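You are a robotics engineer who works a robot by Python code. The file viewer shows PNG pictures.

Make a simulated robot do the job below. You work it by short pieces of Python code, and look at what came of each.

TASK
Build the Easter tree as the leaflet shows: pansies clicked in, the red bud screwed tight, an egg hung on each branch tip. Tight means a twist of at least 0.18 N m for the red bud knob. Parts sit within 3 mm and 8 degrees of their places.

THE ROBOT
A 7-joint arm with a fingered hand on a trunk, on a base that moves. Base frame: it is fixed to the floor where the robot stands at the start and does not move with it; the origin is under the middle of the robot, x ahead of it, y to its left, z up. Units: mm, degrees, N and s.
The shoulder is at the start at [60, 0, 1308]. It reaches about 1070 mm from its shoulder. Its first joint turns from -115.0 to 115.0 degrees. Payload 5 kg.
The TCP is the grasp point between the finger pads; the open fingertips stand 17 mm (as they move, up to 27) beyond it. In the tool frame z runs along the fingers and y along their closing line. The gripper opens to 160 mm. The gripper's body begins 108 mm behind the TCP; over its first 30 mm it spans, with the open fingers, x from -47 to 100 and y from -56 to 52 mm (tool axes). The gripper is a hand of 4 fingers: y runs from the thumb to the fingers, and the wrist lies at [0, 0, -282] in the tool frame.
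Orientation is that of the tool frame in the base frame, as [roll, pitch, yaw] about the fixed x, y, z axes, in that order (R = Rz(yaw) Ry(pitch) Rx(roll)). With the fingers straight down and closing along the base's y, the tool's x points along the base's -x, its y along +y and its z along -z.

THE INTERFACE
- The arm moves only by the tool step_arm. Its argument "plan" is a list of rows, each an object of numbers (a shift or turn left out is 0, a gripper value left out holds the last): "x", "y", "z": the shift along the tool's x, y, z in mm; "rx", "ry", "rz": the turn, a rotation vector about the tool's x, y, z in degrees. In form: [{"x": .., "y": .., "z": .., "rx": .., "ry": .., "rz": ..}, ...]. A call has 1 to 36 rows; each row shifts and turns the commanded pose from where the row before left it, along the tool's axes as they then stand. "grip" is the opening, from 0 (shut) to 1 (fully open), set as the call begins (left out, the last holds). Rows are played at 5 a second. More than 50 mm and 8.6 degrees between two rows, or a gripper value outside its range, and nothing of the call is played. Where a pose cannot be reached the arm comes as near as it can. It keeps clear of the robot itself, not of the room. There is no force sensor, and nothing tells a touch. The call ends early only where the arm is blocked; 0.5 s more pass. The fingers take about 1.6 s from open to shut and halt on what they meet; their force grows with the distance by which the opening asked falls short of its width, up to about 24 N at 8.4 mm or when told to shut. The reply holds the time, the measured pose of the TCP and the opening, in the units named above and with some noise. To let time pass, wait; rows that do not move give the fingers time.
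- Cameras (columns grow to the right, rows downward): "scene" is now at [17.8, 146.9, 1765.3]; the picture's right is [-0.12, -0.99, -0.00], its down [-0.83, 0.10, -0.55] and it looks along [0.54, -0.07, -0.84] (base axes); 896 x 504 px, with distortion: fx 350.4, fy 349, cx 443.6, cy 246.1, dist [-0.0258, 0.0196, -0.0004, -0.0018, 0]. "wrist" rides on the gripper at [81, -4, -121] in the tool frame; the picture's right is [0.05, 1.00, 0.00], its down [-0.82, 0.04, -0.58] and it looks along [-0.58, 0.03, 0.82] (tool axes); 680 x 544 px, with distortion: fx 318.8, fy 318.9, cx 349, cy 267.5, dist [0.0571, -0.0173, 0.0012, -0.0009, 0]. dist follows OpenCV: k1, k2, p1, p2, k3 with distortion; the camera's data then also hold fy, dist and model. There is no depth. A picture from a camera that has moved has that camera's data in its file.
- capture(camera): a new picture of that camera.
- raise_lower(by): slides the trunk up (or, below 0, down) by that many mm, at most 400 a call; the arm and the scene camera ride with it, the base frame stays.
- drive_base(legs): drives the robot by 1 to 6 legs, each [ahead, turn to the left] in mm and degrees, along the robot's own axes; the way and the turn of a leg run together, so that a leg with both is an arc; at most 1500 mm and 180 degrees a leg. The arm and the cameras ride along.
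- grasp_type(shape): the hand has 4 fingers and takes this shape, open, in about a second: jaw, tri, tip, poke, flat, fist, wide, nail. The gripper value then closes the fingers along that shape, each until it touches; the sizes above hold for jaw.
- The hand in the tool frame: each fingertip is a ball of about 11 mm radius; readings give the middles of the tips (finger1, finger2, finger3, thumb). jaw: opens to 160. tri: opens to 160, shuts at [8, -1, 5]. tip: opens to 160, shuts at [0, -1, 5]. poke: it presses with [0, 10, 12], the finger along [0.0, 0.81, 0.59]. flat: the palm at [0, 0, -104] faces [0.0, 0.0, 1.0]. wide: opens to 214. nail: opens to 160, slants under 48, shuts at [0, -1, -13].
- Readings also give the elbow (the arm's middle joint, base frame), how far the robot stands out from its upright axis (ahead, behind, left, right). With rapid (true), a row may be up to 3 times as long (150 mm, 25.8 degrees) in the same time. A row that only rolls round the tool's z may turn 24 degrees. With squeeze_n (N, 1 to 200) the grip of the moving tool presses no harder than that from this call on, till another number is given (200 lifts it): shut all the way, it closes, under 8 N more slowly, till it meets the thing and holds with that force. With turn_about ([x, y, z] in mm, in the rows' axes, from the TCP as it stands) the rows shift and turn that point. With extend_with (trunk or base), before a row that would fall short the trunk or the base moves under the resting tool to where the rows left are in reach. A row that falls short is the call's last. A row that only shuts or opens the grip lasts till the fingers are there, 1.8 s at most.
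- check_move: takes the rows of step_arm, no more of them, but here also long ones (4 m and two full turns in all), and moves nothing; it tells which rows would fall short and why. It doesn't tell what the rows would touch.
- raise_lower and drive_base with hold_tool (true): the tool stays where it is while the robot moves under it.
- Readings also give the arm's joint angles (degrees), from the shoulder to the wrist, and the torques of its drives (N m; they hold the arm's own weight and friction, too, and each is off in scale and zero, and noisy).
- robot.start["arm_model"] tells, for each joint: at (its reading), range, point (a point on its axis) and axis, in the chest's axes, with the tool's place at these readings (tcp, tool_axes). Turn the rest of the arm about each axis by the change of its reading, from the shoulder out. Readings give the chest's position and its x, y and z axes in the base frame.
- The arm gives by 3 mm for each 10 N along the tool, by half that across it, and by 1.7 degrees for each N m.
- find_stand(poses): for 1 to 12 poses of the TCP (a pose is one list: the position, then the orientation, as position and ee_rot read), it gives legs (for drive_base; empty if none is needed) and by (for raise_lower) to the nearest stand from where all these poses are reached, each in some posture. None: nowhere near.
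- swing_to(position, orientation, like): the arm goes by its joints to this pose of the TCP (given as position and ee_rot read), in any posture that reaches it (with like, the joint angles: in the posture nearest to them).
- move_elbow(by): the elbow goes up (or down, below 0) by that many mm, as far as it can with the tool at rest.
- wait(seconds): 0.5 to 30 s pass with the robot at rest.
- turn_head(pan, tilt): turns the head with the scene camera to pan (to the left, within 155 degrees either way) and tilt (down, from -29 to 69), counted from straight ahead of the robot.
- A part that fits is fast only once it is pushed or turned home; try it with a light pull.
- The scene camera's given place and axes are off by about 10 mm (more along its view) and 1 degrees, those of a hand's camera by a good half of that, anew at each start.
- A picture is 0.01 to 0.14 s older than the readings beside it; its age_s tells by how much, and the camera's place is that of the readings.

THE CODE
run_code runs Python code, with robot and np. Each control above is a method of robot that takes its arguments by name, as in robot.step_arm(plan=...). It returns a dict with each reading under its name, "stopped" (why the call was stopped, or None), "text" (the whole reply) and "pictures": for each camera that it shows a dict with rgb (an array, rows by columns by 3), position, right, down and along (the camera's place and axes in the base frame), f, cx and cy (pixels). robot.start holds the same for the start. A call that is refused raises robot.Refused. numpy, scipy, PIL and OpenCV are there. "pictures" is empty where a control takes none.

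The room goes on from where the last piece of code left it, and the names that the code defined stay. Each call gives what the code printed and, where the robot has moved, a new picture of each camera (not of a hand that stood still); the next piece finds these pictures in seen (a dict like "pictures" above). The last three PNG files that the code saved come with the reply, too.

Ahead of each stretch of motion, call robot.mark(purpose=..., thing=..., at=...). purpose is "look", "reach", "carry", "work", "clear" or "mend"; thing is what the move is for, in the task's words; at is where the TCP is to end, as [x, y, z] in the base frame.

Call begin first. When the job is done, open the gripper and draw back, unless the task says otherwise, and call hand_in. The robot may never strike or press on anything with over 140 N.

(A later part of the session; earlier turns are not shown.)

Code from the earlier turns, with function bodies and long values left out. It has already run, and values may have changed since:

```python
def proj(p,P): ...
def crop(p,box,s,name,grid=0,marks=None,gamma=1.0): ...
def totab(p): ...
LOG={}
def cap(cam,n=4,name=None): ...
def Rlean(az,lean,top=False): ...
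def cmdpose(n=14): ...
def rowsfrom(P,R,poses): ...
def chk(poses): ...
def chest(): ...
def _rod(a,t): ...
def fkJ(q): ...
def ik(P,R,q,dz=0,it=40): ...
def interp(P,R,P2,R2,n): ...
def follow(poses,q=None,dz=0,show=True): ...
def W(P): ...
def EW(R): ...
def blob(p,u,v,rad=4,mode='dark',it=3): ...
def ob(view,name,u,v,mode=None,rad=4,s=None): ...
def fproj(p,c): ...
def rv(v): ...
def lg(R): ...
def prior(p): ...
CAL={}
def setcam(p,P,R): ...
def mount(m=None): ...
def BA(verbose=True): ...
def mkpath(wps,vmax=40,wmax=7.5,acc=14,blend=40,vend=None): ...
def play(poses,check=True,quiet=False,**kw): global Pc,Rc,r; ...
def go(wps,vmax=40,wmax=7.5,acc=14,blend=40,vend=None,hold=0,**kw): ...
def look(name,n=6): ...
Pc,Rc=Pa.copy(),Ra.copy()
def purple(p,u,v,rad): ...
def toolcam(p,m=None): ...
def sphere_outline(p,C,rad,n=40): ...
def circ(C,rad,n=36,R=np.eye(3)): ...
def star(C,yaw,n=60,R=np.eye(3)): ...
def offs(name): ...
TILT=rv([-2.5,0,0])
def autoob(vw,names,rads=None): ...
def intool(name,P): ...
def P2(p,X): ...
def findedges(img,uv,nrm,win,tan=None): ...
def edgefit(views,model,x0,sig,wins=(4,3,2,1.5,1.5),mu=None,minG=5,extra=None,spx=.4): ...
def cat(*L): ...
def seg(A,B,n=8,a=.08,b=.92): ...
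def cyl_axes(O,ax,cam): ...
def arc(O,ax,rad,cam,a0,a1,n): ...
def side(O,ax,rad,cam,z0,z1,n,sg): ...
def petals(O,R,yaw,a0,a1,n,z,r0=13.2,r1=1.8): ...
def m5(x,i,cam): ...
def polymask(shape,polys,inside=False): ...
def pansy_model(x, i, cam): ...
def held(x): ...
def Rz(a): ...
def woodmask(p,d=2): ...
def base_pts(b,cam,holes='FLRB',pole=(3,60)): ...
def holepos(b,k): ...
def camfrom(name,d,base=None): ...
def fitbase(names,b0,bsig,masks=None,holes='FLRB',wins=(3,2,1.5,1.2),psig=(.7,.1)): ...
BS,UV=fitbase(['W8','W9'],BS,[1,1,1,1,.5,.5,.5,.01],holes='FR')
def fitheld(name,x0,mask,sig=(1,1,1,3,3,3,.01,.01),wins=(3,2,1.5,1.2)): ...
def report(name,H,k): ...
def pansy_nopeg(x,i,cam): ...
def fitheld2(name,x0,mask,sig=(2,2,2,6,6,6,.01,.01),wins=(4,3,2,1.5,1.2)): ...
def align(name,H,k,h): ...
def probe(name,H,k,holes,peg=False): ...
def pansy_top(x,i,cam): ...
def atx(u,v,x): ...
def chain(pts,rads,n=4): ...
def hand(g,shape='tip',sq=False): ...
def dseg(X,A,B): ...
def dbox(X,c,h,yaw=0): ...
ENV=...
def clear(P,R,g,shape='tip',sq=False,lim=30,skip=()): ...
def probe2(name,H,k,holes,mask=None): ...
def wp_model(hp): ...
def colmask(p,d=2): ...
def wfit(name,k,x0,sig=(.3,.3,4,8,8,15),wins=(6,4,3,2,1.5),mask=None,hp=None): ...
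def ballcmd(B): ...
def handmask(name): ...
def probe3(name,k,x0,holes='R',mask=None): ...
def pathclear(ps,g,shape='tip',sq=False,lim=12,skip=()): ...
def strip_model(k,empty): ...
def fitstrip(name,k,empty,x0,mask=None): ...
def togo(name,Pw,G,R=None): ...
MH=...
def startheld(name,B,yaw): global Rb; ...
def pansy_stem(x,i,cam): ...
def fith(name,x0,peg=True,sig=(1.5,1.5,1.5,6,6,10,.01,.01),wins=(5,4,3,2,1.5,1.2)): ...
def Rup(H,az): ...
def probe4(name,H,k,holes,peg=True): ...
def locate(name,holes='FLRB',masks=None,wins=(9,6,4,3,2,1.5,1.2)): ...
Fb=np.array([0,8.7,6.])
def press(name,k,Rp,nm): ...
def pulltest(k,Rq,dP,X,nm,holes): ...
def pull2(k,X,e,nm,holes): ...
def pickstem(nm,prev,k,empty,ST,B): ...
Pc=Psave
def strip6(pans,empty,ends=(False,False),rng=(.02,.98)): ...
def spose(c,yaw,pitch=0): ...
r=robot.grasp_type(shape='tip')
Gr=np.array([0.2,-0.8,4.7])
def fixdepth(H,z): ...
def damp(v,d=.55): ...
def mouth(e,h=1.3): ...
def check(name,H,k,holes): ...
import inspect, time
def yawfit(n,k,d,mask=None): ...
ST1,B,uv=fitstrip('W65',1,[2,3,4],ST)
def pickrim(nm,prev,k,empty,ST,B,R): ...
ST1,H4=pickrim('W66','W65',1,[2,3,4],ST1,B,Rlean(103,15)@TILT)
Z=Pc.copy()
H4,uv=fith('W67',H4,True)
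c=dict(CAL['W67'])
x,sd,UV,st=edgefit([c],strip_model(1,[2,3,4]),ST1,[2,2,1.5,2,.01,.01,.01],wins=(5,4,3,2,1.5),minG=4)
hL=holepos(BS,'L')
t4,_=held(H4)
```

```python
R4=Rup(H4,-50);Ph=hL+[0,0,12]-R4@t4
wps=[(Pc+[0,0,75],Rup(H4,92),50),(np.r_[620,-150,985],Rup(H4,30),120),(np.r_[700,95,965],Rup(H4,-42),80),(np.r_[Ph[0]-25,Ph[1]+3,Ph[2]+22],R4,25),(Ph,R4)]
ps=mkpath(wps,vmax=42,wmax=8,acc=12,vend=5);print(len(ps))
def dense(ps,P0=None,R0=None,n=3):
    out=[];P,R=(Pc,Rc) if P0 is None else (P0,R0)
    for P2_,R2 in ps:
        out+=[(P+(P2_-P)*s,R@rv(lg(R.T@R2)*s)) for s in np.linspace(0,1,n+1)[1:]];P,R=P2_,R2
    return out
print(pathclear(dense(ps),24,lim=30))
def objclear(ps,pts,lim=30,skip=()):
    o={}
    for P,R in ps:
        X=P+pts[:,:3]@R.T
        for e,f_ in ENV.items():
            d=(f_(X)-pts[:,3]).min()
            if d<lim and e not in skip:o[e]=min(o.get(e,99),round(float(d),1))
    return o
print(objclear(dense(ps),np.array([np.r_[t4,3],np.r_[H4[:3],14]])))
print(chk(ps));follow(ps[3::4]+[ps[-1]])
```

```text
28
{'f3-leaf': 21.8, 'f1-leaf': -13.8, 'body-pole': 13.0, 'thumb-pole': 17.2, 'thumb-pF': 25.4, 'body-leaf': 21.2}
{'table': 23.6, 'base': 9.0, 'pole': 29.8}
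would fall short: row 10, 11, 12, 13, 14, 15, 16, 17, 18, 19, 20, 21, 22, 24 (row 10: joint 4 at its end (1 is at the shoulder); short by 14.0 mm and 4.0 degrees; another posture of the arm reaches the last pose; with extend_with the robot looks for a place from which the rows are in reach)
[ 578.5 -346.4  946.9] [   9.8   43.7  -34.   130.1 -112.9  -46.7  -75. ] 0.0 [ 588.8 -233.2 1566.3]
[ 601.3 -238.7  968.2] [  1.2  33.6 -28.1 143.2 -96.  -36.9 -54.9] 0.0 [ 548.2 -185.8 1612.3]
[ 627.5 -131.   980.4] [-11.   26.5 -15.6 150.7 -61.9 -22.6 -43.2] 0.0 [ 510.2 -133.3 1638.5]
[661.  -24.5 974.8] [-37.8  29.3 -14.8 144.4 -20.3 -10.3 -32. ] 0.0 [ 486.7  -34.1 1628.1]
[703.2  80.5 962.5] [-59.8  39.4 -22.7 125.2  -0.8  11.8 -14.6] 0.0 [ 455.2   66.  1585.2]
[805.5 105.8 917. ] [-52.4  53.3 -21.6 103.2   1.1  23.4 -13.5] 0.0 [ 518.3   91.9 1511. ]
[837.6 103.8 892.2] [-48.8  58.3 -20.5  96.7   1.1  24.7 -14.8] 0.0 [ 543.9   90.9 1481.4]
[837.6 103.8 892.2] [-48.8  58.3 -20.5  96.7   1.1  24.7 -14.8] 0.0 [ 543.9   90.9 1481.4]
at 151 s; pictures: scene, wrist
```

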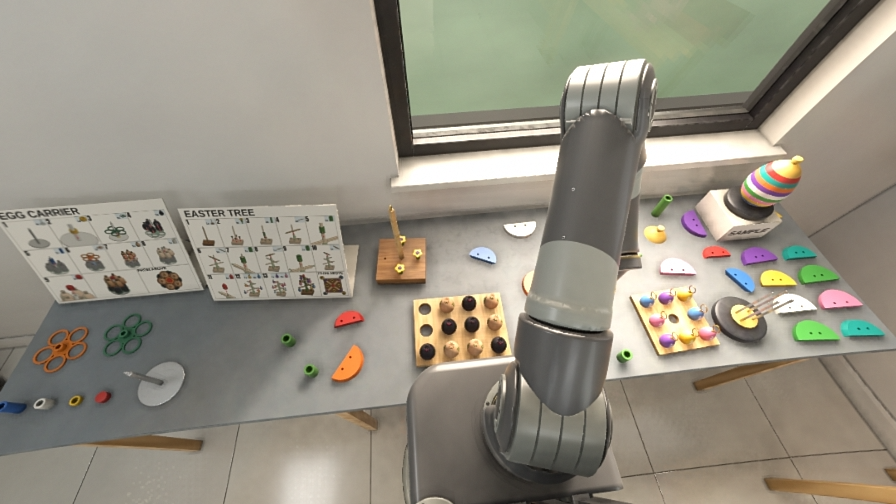

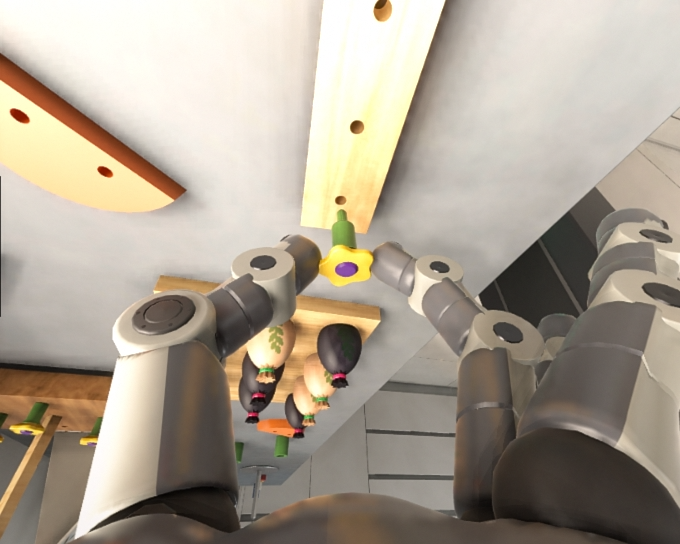

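```python
am=robot.start['arm_model'];print([j['range'] for j in am['joints']] if isinstance(am,dict) and 'joints' in am else am)
print(chest())
def wristd(P,R): return np.linalg.norm(P+R@[0,0,-282]-SH)
q,e,pts=ik(Pc,Rc,r['joint angles']);print(pts)
SH=pts[1]
for P,R in ps[6:12]: print(round(wristd(P,R)))
```

```text
{'at': [57.32, 26.3, -36.39, 116.53, 8.75, 51.25, 149.34], 'range': [[-112.0, 112.0], [-18.0, 155.0], [-147.0, 147.0], [2.0, 147.0], [-164.0, 164.0], [-164.0, 164.0], [-172.0, 172.0]], 'point': [[60.0, 0.1, -99.9], [60.0, 0.1, 0.1], [87.7, -43.1, 104.1], [148.2, -180.8, 332.8], [128.9, -293.8, 267.7], [74.1, -471.2, 75.4], [74.1, -471.2, 5.4]], 'axis': [[0.0, -0.0001, -1.0], [0.8417, 0.5399, 0.0], [0.2392, -0.3728, 0.8966], [0.9648, -0.0131, -0.2628], [-0.205, -0.6636, -0.7195], [0.7449, -0.4417, -0.5001], [0.0001, -0.0001, -1.0]], 'slides': [False, False, False, False, False, False, False], 'tcp': [74.2, -471.3, -206.3], 'tool_axes': [[-1.0, 0.0, -0.0001], [0.0, 1.0, -0.0001], [0.0001, -0.0001, -1.0]]}
(array([ 245.3, -163.8, 1309.3]), array([[ 1., -0.,  0.],
       [ 0.,  1.,  0.],
       [-0.,  0.,  1.]]))
[[ 305.3 -163.4 1209.4]
 [ 305.4 -163.4 1309.4]
 [ 396.  -190.7 1376.4]
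 [ 622.4 -277.  1503.7]
 [ 639.1 -340.8 1389.5]
 [ 603.  -432.7 1141.1]
 [ 596.  -415.8 1073.6]]
340
321
303
289
279
274
at 151 s; pictures: none, as the robot has not moved
```

```python
from scipy.optimize import minimize
def handpts(g,shape='tip',sq=False): return np.vstack(list(hand(g,shape,sq).values()))
def minclear(ps,S,skip=()):
    X=np.concatenate([P+S[:,:3]@R.T for P,R in ps]);rad=np.tile(S[:,3],len(ps))
    return {e:(f_(X)-rad).reshape(len(ps),-1).min(1) for e,f_ in ENV.items() if e not in skip}
S4=np.vstack([handpts(24),[np.r_[t4,3],np.r_[H4[:3],14]]])
def mk(x):
    return [(Pc+[0,0,60],Rup(H4,96),40),(x[0:3],Rup(H4,x[3]),100),(x[4:7],Rup(H4,x[7]),60),(x[8:11],Rup(H4,x[11]),40),(x[12:15],Rup(H4,x[15]),20),(Ph,R4)]
def cost(x):
    ps=mkpath(mk(x),vmax=42,wmax=8,acc=12,vend=5);D=dense(ps,n=2)
    c=minclear(D,S4,('sill','wall','eggs','table'));J=0
    for e,d in c.items(): J+=(np.maximum(0,(18 if e!='base' else 10)-d)**2).sum()
    J+=sum(max(0,335-wristd(P,R))**2 for P,R in D)*.3
    w=mk(x);Ps=[Pc]+[a[0] for a in w];Rs=[Rc]+[a[1] for a in w]
    return J+sum(np.hypot(np.linalg.norm(Ps[i+1]-Ps[i]),5*np.linalg.norm(lg(Rs[i].T@Rs[i+1]))) for i in range(6))*.5
x0=np.array([680,-170,955,50, 700,50,935,-10, 700,100,905,-60, 800,100,905,-65.])
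rng=np.random.default_rng(0);best=cost(x0);x=x0.copy();t0=time.time();sg=np.tile([12,12,8,6],4)
while time.time()-t0<50:
    y=x+rng.normal(size=16)*sg*(rng.random(16)<.3)*rng.choice([1,.4,.15]);c=cost(y)
    if c<best:best,x=c,y
print(best,np.round(x).reshape(4,4));ps=mkpath(mk(x),vmax=42,wmax=8,acc=12,vend=5);print(len(ps),pathclear(dense(ps),24,lim=30),chk(ps))
```

```text
845.0839321945597 [[ 671. -192.  967.   56.]
 [ 708.   34.  955.  -20.]
 [ 716.   85.  908.  -62.]
 [ 815.   89.  901.  -55.]]
30 {'f1-leaf': 10.4, 'thumb-pF': 17.5, 'body-pole': 13.0, 'thumb-pole': 17.2, 'body-leaf': 21.2} every row is in reach
at 151 s; pictures: scene, wrist
```

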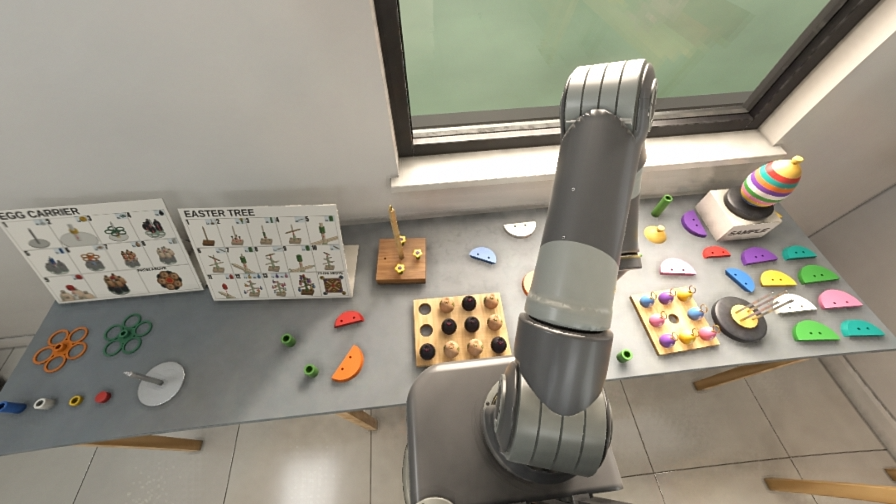

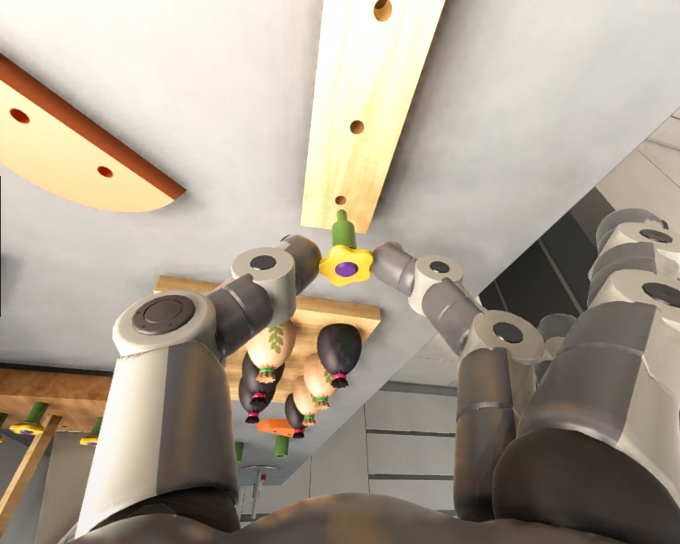

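```python
w=mk(x)[:3]+[(np.r_[722,85,908],Rup(H4,-63))]
ps=mkpath(w,vmax=42,wmax=8,acc=12,vend=8);print(len(ps),pathclear(dense(ps),24,lim=40),objclear(dense(ps),S4[-2:],40))
play(ps)
look('W68');H4b,uv=fith('W68',H4,True);S7=cap('scene',4,'S7')
p=CAL['W68'];E=np.array([np.array([734,209,800])+s*np.array([148,-13,260]) for s in np.linspace(0,1,27)])
crop(LOG['W68'],(0,0,680,544),1.6,'a.png',50,marks=np.vstack([P2(p,E),uv]))
```

```text
26 {'thumb-figs': 35.2, 'f1-leaf': 19.0} {'table': 23.6, 'figs': 21.0}
t 157.0 26 rows; cmd [722.  85. 908.] err [ 1.1 -0.1 -0.2] [-0.07, 0.03, -0.02] open 23.8 q [-57.5, 50.0, -20.6, 114.3, -5.0, 19.7, 11.7] tips [0.7, 22.0, 6.8] [0.2, -24.5, 3.8]
held [-0.65, 0.13, 3.8, 2.78, 0.04, -1.57] [(116, 125, 0.17)]
at 157 s; pictures: scene, wrist, a.png
```

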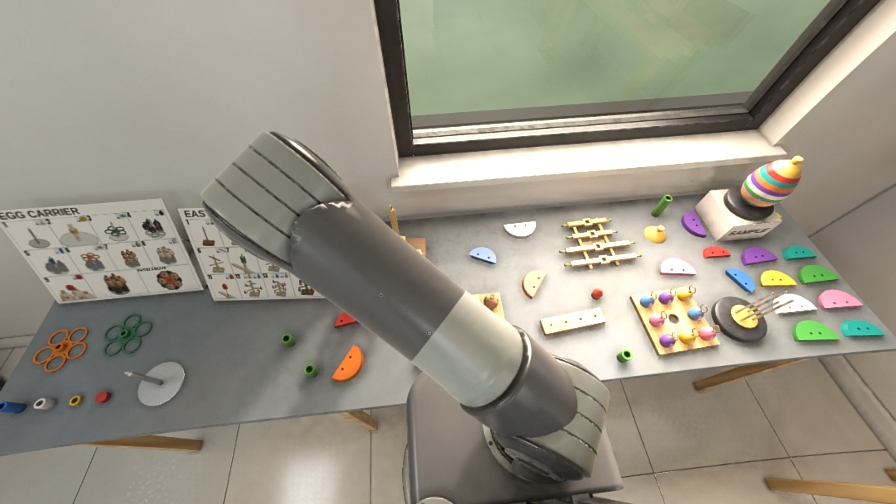

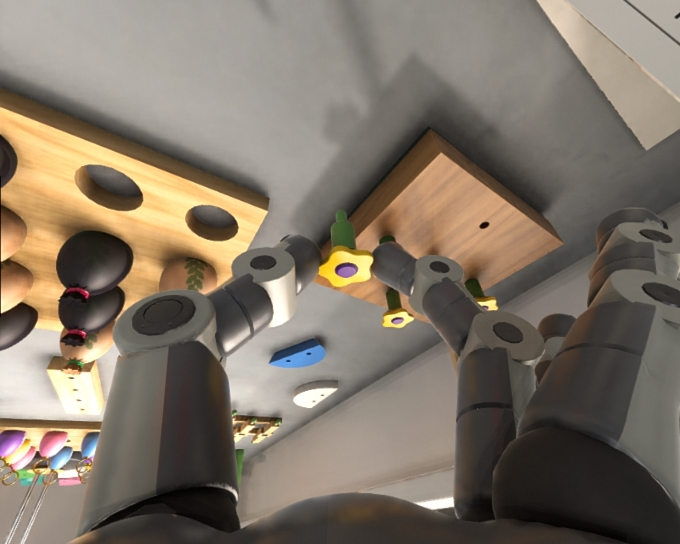

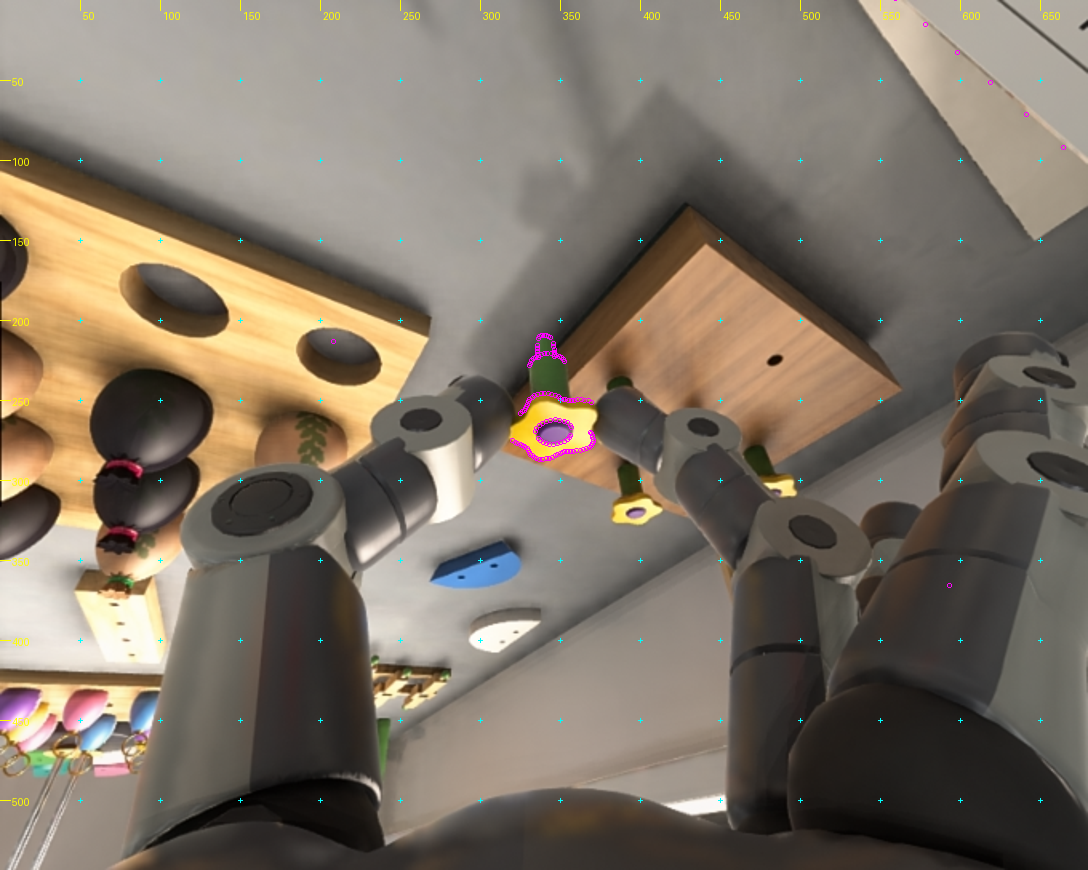

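```python
H4=fixdepth(H4b,4.4);t4,_=held(H4);R4=Rup(H4,-52);Ph=hL+[0,0,9]-R4@t4
S4=np.vstack([handpts(24),[np.r_[t4,3],np.r_[H4[:3],14]]])
res=[]
for a in (-58,-62,-66,-70):
  for u_ in (790,805,820):
    for w_ in (88,94,100):
        w=[(np.r_[u_,w_,900],Rup(H4,a),25),(Ph,R4)];ps=mkpath(w,vmax=22,acc=8,vend=4,wmax=5)
        c=pathclear(dense(ps),24,lim=30);res.append((min(c.values()),a,u_,w_,c))
res.sort(key=lambda t:-t[0]);print(res[:3])
_,a,u_,w_,_=res[0];ps=mkpath([(np.r_[u_,w_,900],Rup(H4,a),25),(Ph,R4)],vmax=22,acc=8,vend=4,wmax=5)
assert res[0][0]>11
play(ps)
look('W69');locate('W69','L');Hn,uv=fith('W69',H4,True);Hn=fixdepth(Hn,4.4);e,_=report('W69',Hn,'L')
crop(LOG['W69'],(290,170,410,300),8,'a.png',10,marks=np.vstack([uv,proj(CAL['W69'],circ(hL,3.4,12))]),gamma=.7)
```

```text
[(11.6, -58, 790, 88, {'f1-leaf': 11.6, 'thumb-pF': 14.6, 'body-pole': 14.9, 'thumb-pole': 18.5, 'body-leaf': 20.0}), (11.6, -58, 805, 88, {'f1-leaf': 11.6, 'thumb-pF': 15.1, 'body-pole': 14.9, 'thumb-pole': 18.5, 'body-leaf': 20.0}), (11.6, -58, 805, 94, {'f1-leaf': 11.6, 'thumb-pF': 16.9, 'body-pole': 14.9, 'thumb-pole': 18.5, 'body-leaf': 20.0})]
t 159.4 10 rows; cmd [837.5 104.  888.9] err [-0.5  0.4 -1.1] [0.3, 0.21, -0.1] open 23.8 q [-44.9, 57.3, -15.2, 97.1, -11.3, 23.4, -2.1] tips [0.7, 22.0, 6.8] [0.2, -24.5, 3.8]
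[835.41, 51.02, 834.76, -4.31, 74.38, 51.82, 3.4, 6.0] [(111, 136, 0.08)] [[0.25, -1.12, 0.81, 0.16, 0.01, 0.03]]
held [-0.9, 0.13, 4.16, 2.46, -0.14, -1.66] [(122, 125, 0.19)]
tip-hole [0.09, -0.74, 9.1] lean deg [-0.2, -0.4]
at 159 s; pictures: scene, wrist, a.png
```

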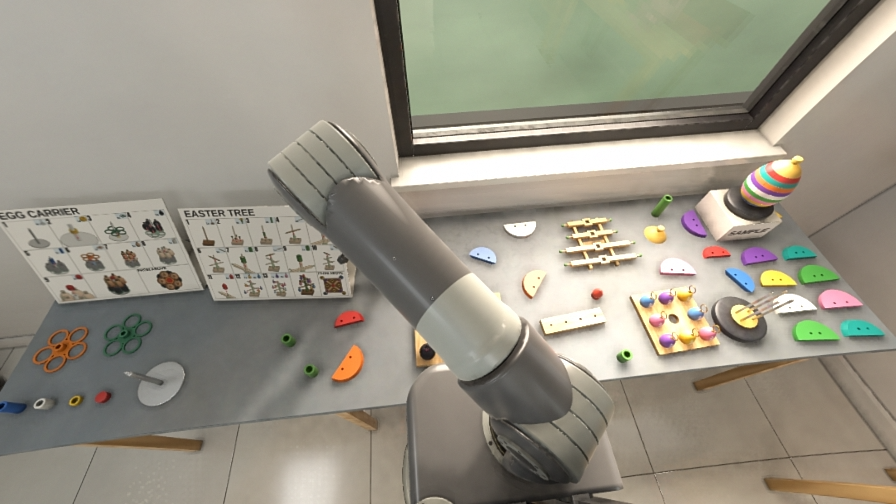

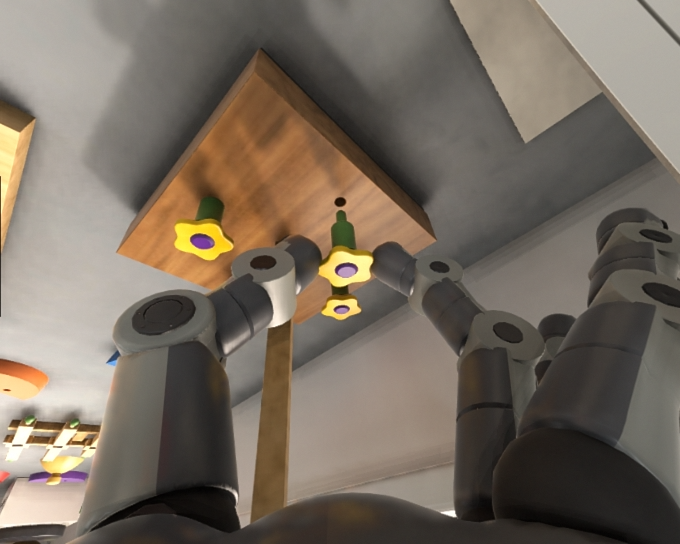

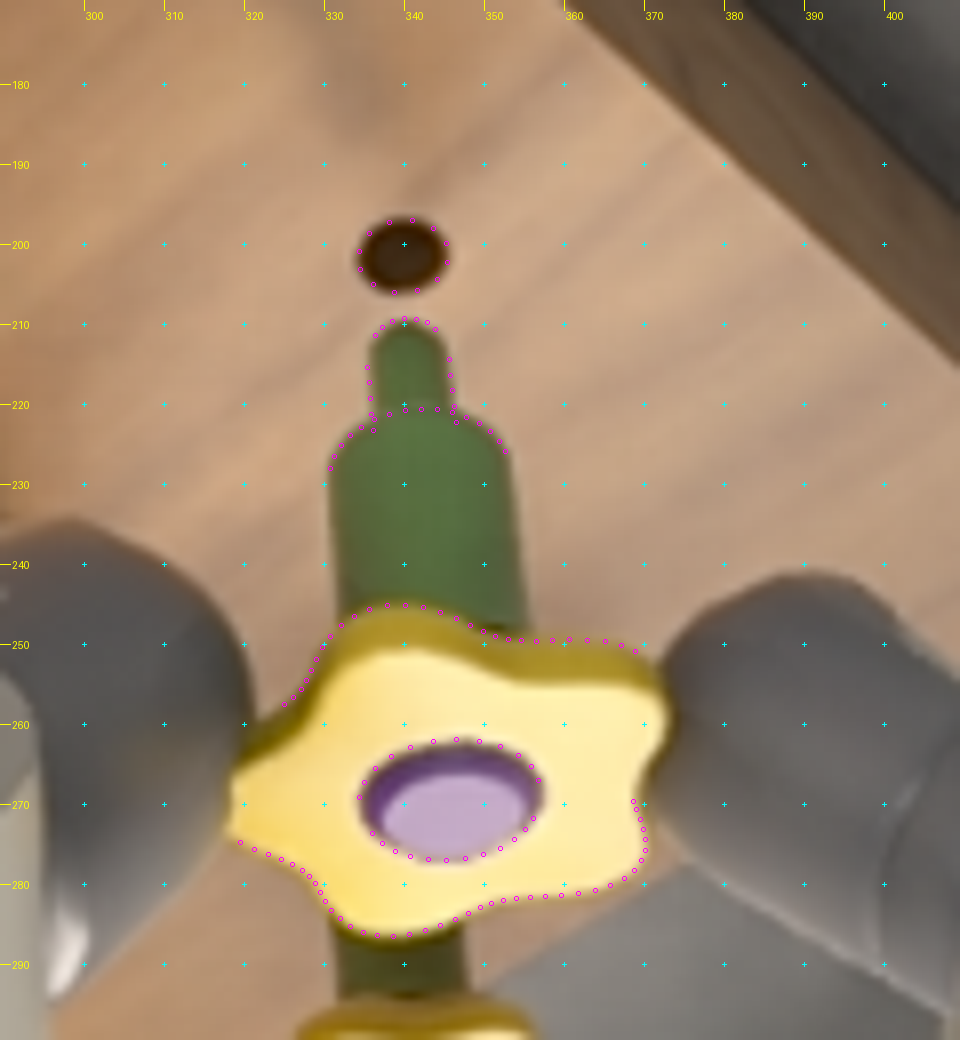

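```python
H4=fixdepth(Hn,4.6);e,_=report('W69',H4,'L')
mouth(e);e=check('W70',H4,'L','')
```

```text
tip-hole [0.22, -0.87, 8.94] lean deg [-0.2, -0.4]
[835.41, 51.02, 834.76, -4.31, 74.38, 51.82, 3.39, 6.0] [(91, 120, 0.09)] [[0.4, -1.01, 0.18, 0.1, -0.07, 0.07]]
tip-hole [0.75, 0.49, 1.73] lean deg [-0.3, -0.3]
  give [0.49, 0.03, 0.53]
at 160 s; pictures: scene, wrist, a.png
```

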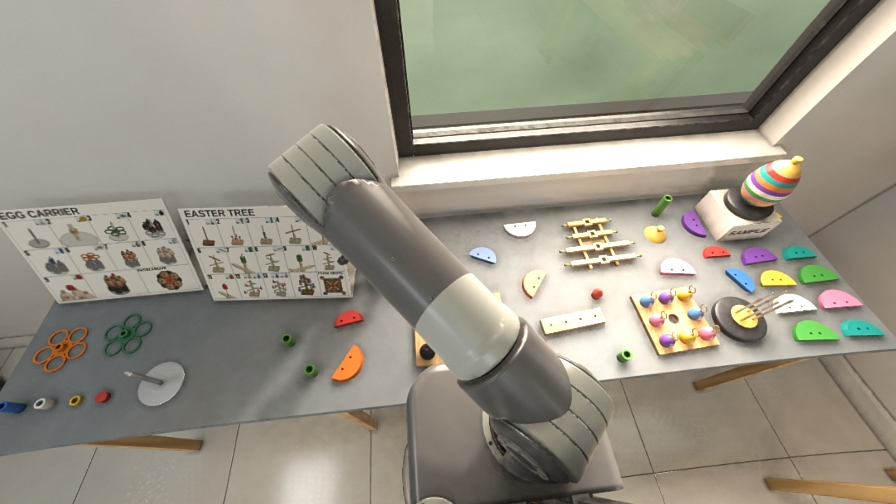

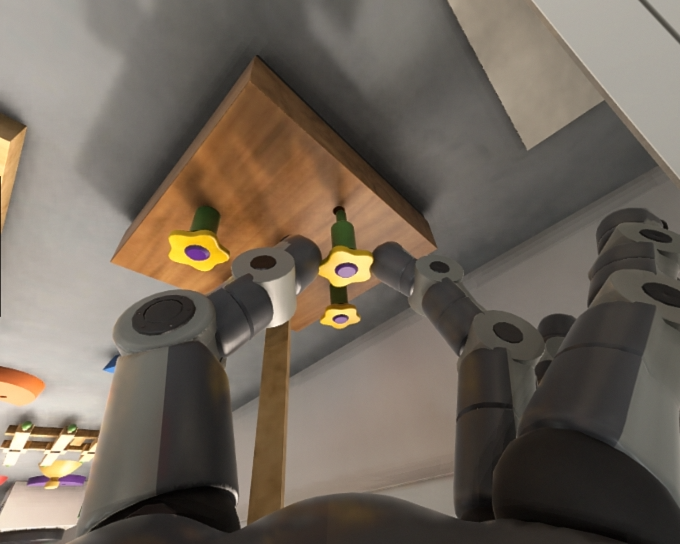

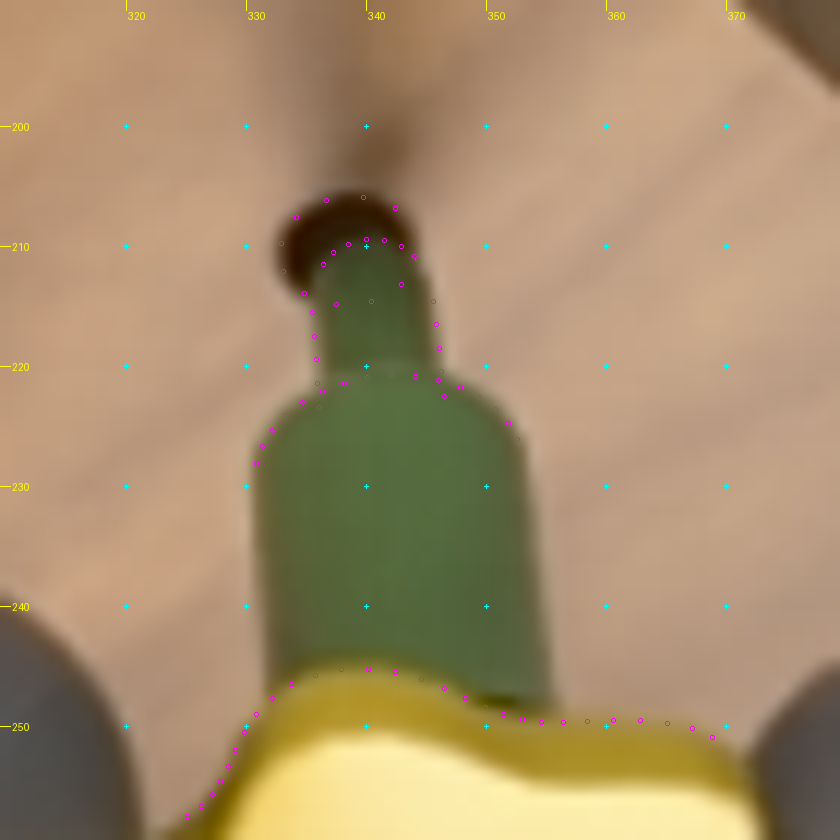

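```python
mouth(e,1.0);e=check('W71',H4,'L','')
```

```text
[835.41, 51.02, 834.76, -4.31, 74.38, 51.82, 3.39, 6.0] [(93, 120, 0.09)] [[-0.01, -0.93, 0.65, 0.16, -0.06, 0.05]]
tip-hole [0.2, -1.04, 1.02] lean deg [-0.3, -0.4]
  give [0.26, -1.4, 0.55]
at 161 s; pictures: scene, wrist, a.png
```

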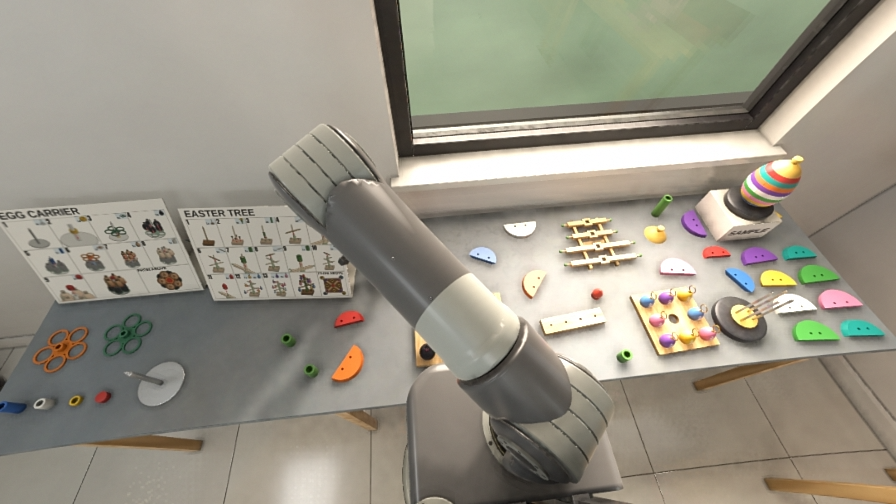

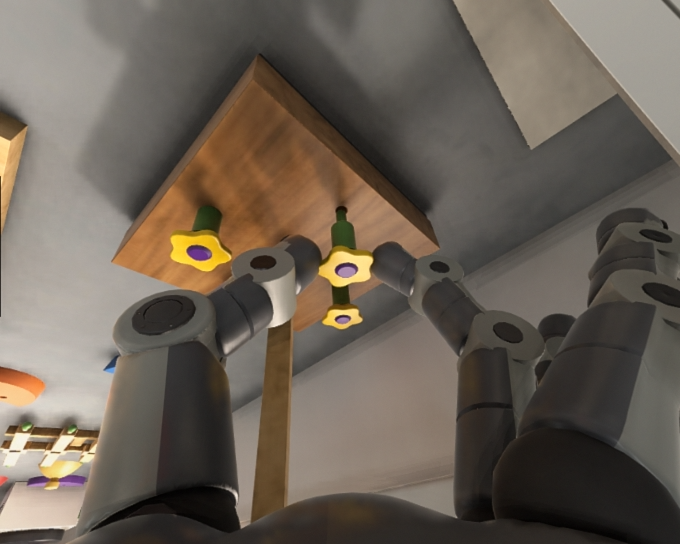

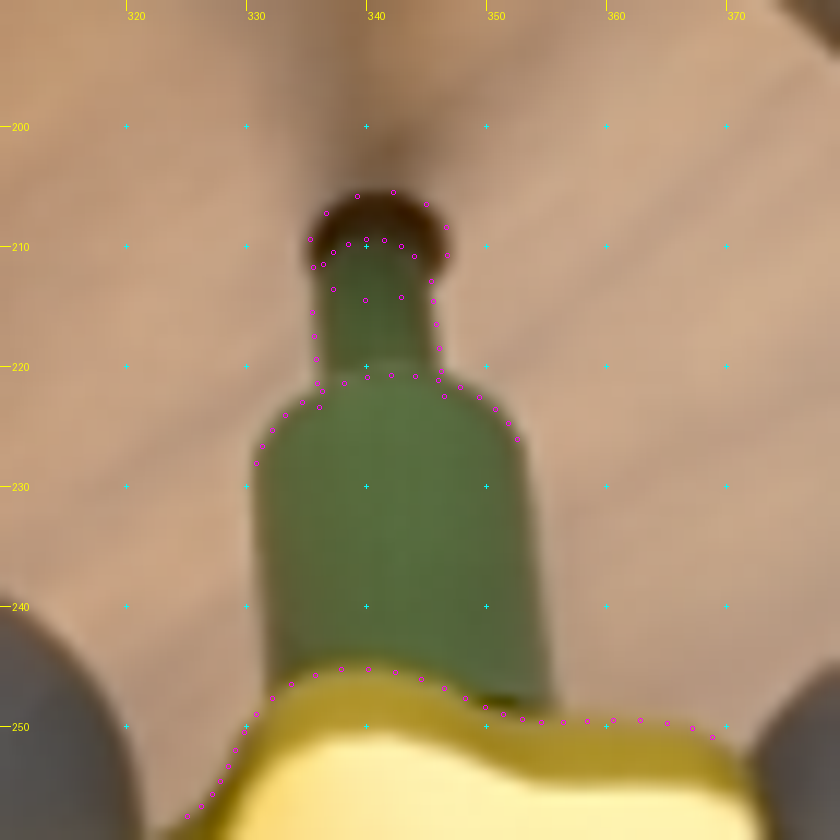

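```python
Z=Pc.copy();tg=np.array([-(Z[1]+163.4),Z[0]-305.4,0]);tg/=np.linalg.norm(tg);print(tg)
play([(Z-tg*.7,Rc),(Z-tg*.7,Rc),(Z-tg*.35,Rc),(Z-tg*.35,Rc)],quiet=True);e=check('W72',H4,'L','')
```

```text
[-0.4  0.9  0. ]
[835.41, 51.02, 834.76, -4.31, 74.38, 51.82, 3.39, 6.0] [(93, 120, 0.09)] [[-0.07, -0.83, 0.66, 0.17, -0.05, 0.06]]
tip-hole [0.19, -0.89, 1.03] lean deg [-0.3, -0.4]
  give [0.08, -0.94, 0.56]
at 162 s; pictures: scene, wrist, a.png
```

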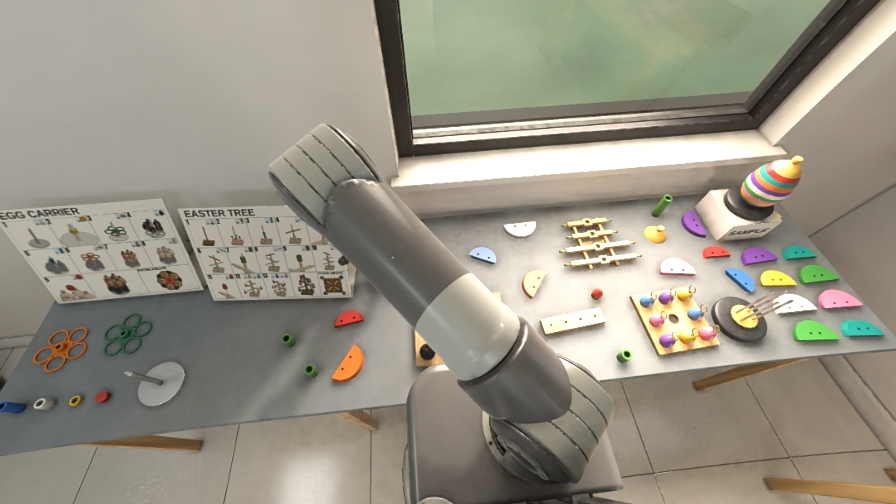

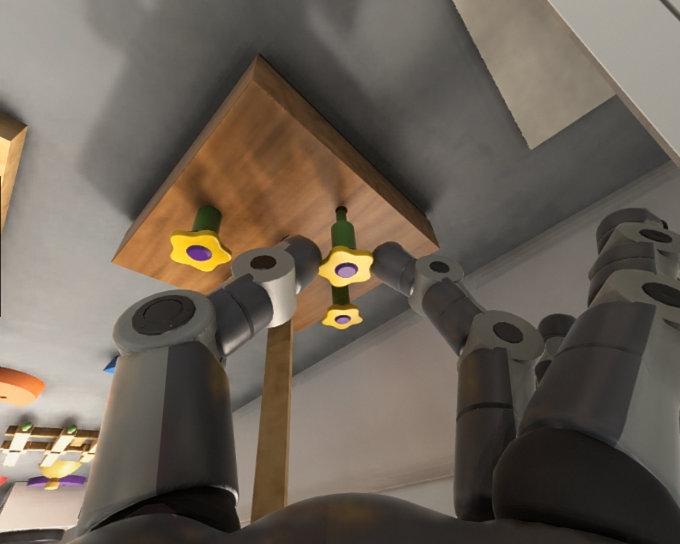

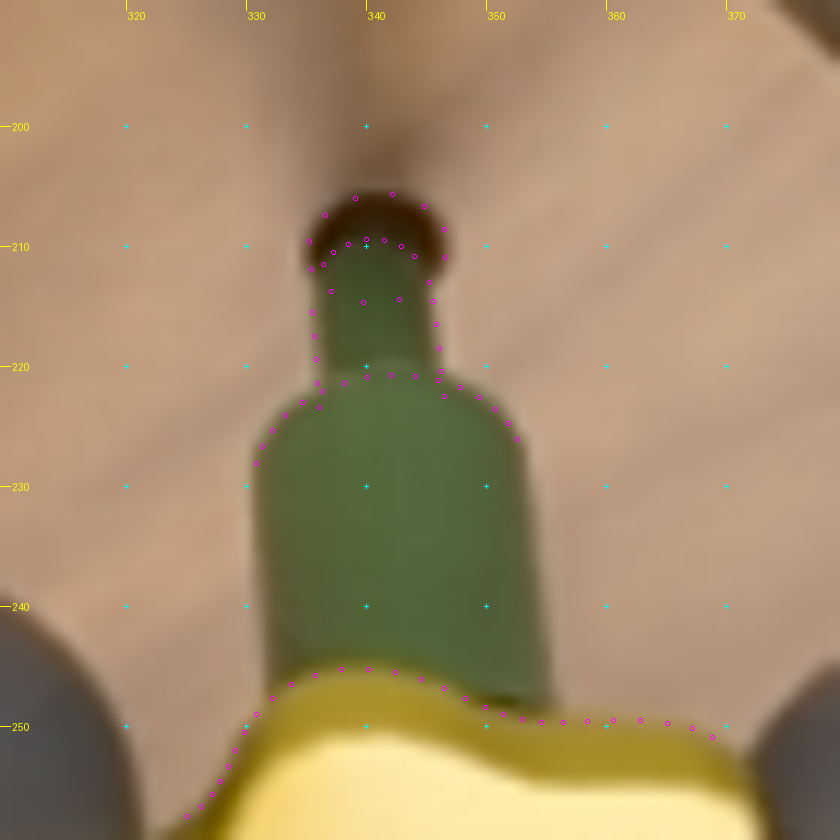

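```python
Z=Pc.copy();play([(Z+[-.1,.45,-d],Rc) for d in (.7,2.2,4,4)],quiet=True)
Hn,uv,e=probe4('W73',H4,'L','',peg=False)
crop(LOG['W73'],(290,170,410,300),8,'a.png',10,marks=uv,gamma=.7)
```

```text
[835.41, 51.02, 834.76, -4.31, 74.38, 51.82, 3.39, 6.0] [(91, 120, 0.09)] [[-0.05, -1.31, 0.23, 0.12, -0.04, 0.04]]
held [-0.39, 0.12, 3.42, 2.68, 0.41, -1.38] [(107, 108, 0.16)]
tip-hole [-0.84, 0.38, -1.89] lean deg [0.2, -0.7]
   give [0.32, -1.09, 0.72]
at 163 s; pictures: scene, wrist, a.png
```

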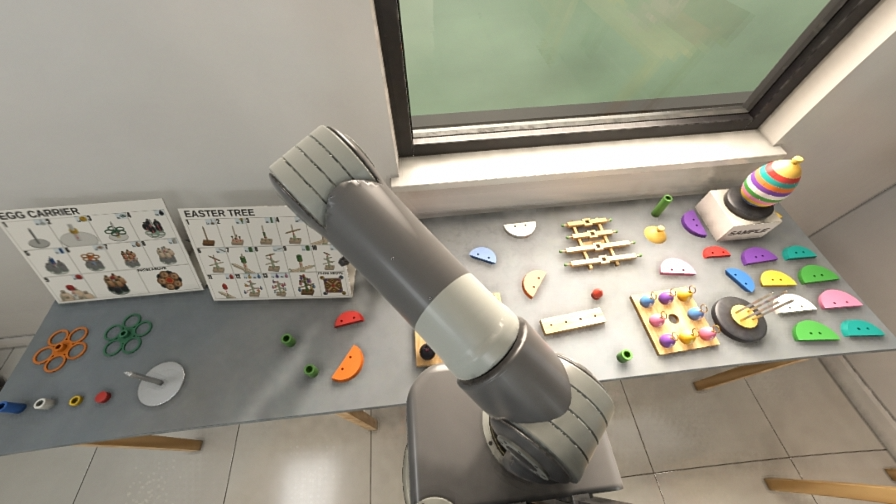

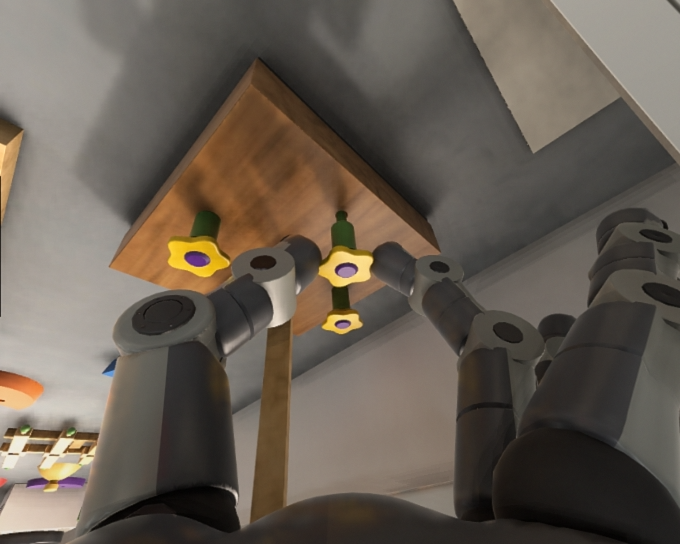

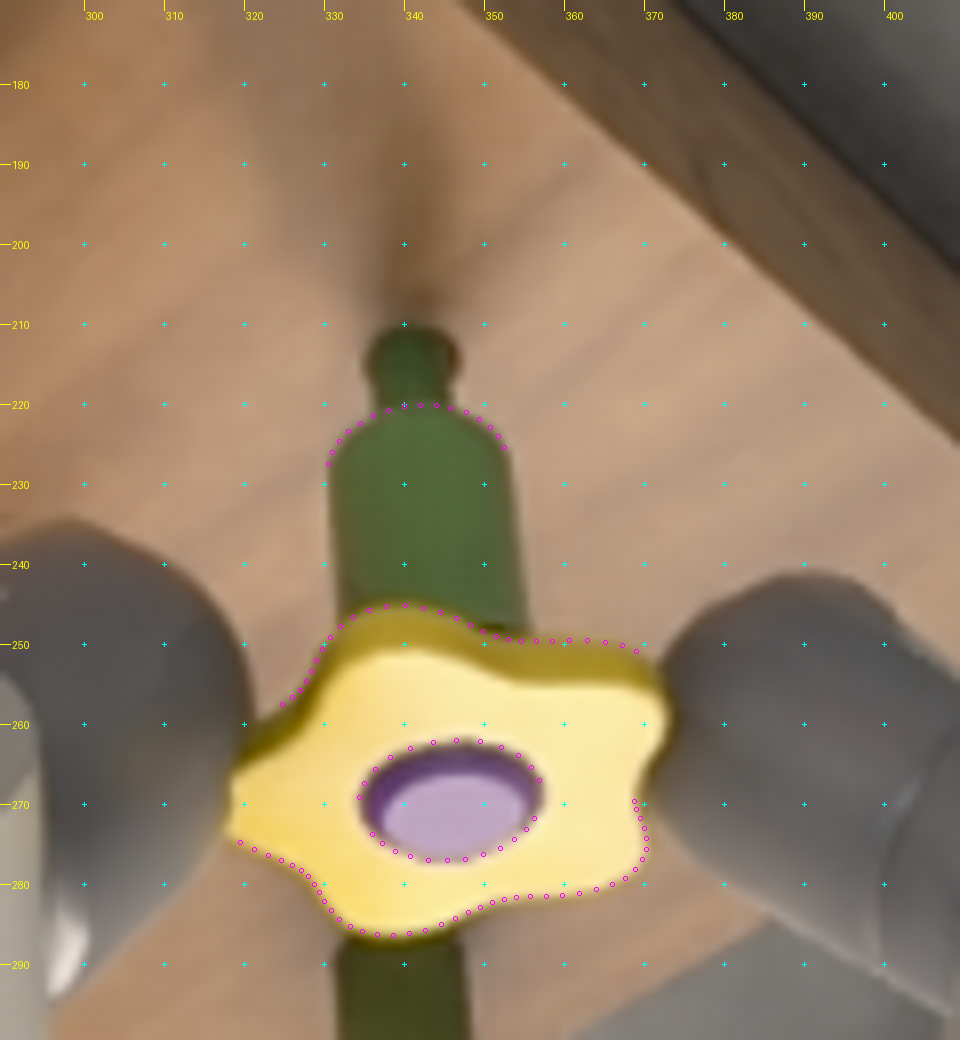

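```python
Z=Pc.copy()
play([(Z-[0,0,d],Rc) for d in (2.5,5,7.5)],quiet=True)
Hn,uv,e=probe4('W74',H4,'L','',peg=False)
assert abs(e[2]+10)<1.8 and np.abs(Hn[3:5]-H4[3:5]).max()<3.5
play([(Pc,Rc)],grip=32/160,quiet=True);print(r['opening'])
look('W75');locate('W75','')
X=yawfit('W75','L',-12.5)
crop(LOG['W75'],(290,170,410,300),8,'a.png',10,gamma=.7)
for az in (-50,-55,-60):
  for ln in (11,13,15):
    Rp=Rlean(az,ln)@rv([4,0,0]);Pp=hL+[0,0,54.8-20]-Rp@Fb
    print(az,ln,clear(Pp+[0,0,6],Rp,0,sq=True,lim=25),clear(Pp+[0,0,15],Rp,0,sq=False,lim=15))
```

```text
[835.41, 51.02, 834.76, -4.31, 74.38, 51.82, 3.39, 6.0] [(90, 120, 0.11)] [[-0.22, -0.32, 0.22, 0.12, -0.07, 0.03]]
held [-0.45, 0.08, 3.5, 2.42, -0.36, -1.58] [(107, 108, 0.13)]
tip-hole [-0.41, 0.57, -9.97] lean deg [-0.4, -0.3]
   give [0.24, -0.49, 0.2]
31.4
[835.41, 51.02, 834.76, -4.31, 74.38, 51.82, 3.39, 6.0] [(90, 120, 0.11)] [[-0.28, -0.41, 0.27, 0.13, -0.07, 0.03]]
W75 [-0.1, 0.01, -12.45, 0.09, -0.04, 6.44] [0.16, 0.17, 0.18, 0.17, 0.17, 0.39] [(108, 130, 0.22)]
-50 11 {'thumb-pole': 17.0, 'thumb-pF': 24.3, 'f1-leaf': 17.8, 'body-pole': 5.8, 'body-leaf': 12.9} {'body-pole': 5.8, 'body-leaf': 14.1}
-50 13 {'thumb-pole': 17.9, 'thumb-pF': 24.3, 'f1-leaf': 15.2, 'body-pole': 10.3, 'body-leaf': 10.8} {'f1-leaf': 13.1, 'body-pole': 10.3, 'body-leaf': 11.8}
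-50 15 {'thumb-pole': 18.6, 'thumb-pF': 24.2, 'f1-leaf': 12.7, 'body-pole': 14.9, 'body-leaf': 8.3} {'f1-leaf': 10.7, 'body-pole': 14.9, 'body-leaf': 9.6}
-55 11 {'thumb-pole': 19.9, 'thumb-pF': 24.8, 'f1-leaf': 18.9, 'body-pole': 9.0, 'body-leaf': 10.1} {'body-pole': 9.0, 'body-leaf': 11.7}
-55 13 {'thumb-pole': 20.6, 'thumb-pF': 24.8, 'f1-leaf': 16.0, 'body-pole': 13.4, 'body-leaf': 7.2} {'f1-leaf': 14.7, 'body-pole': 13.4, 'body-leaf': 9.2}
-55 15 {'thumb-pole': 21.2, 'thumb-pF': 24.8, 'f1-leaf': 13.1, 'body-pole': 17.9, 'body-leaf': 4.6} {'f1-leaf': 12.1, 'body-leaf': 6.9}
-60 11 {'thumb-pole': 22.6, 'f1-leaf': 19.7, 'body-pole': 10.9, 'body-leaf': 8.0, 'cam-leaf': 19.8} {'body-pole': 10.9, 'body-leaf': 9.6}
-60 13 {'thumb-pole': 23.1, 'f1-leaf': 16.5, 'body-pole': 15.5, 'body-leaf': 5.1, 'cam-leaf': 18.8} {'body-leaf': 6.3}
-60 15 {'thumb-pole': 23.4, 'f1-leaf': 13.4, 'body-pole': 20.1, 'body-leaf': 1.8, 'cam-leaf': 18.1} {'f1-leaf': 12.9, 'body-leaf': 3.2}
at 165 s; pictures: scene, wrist, a.png
```

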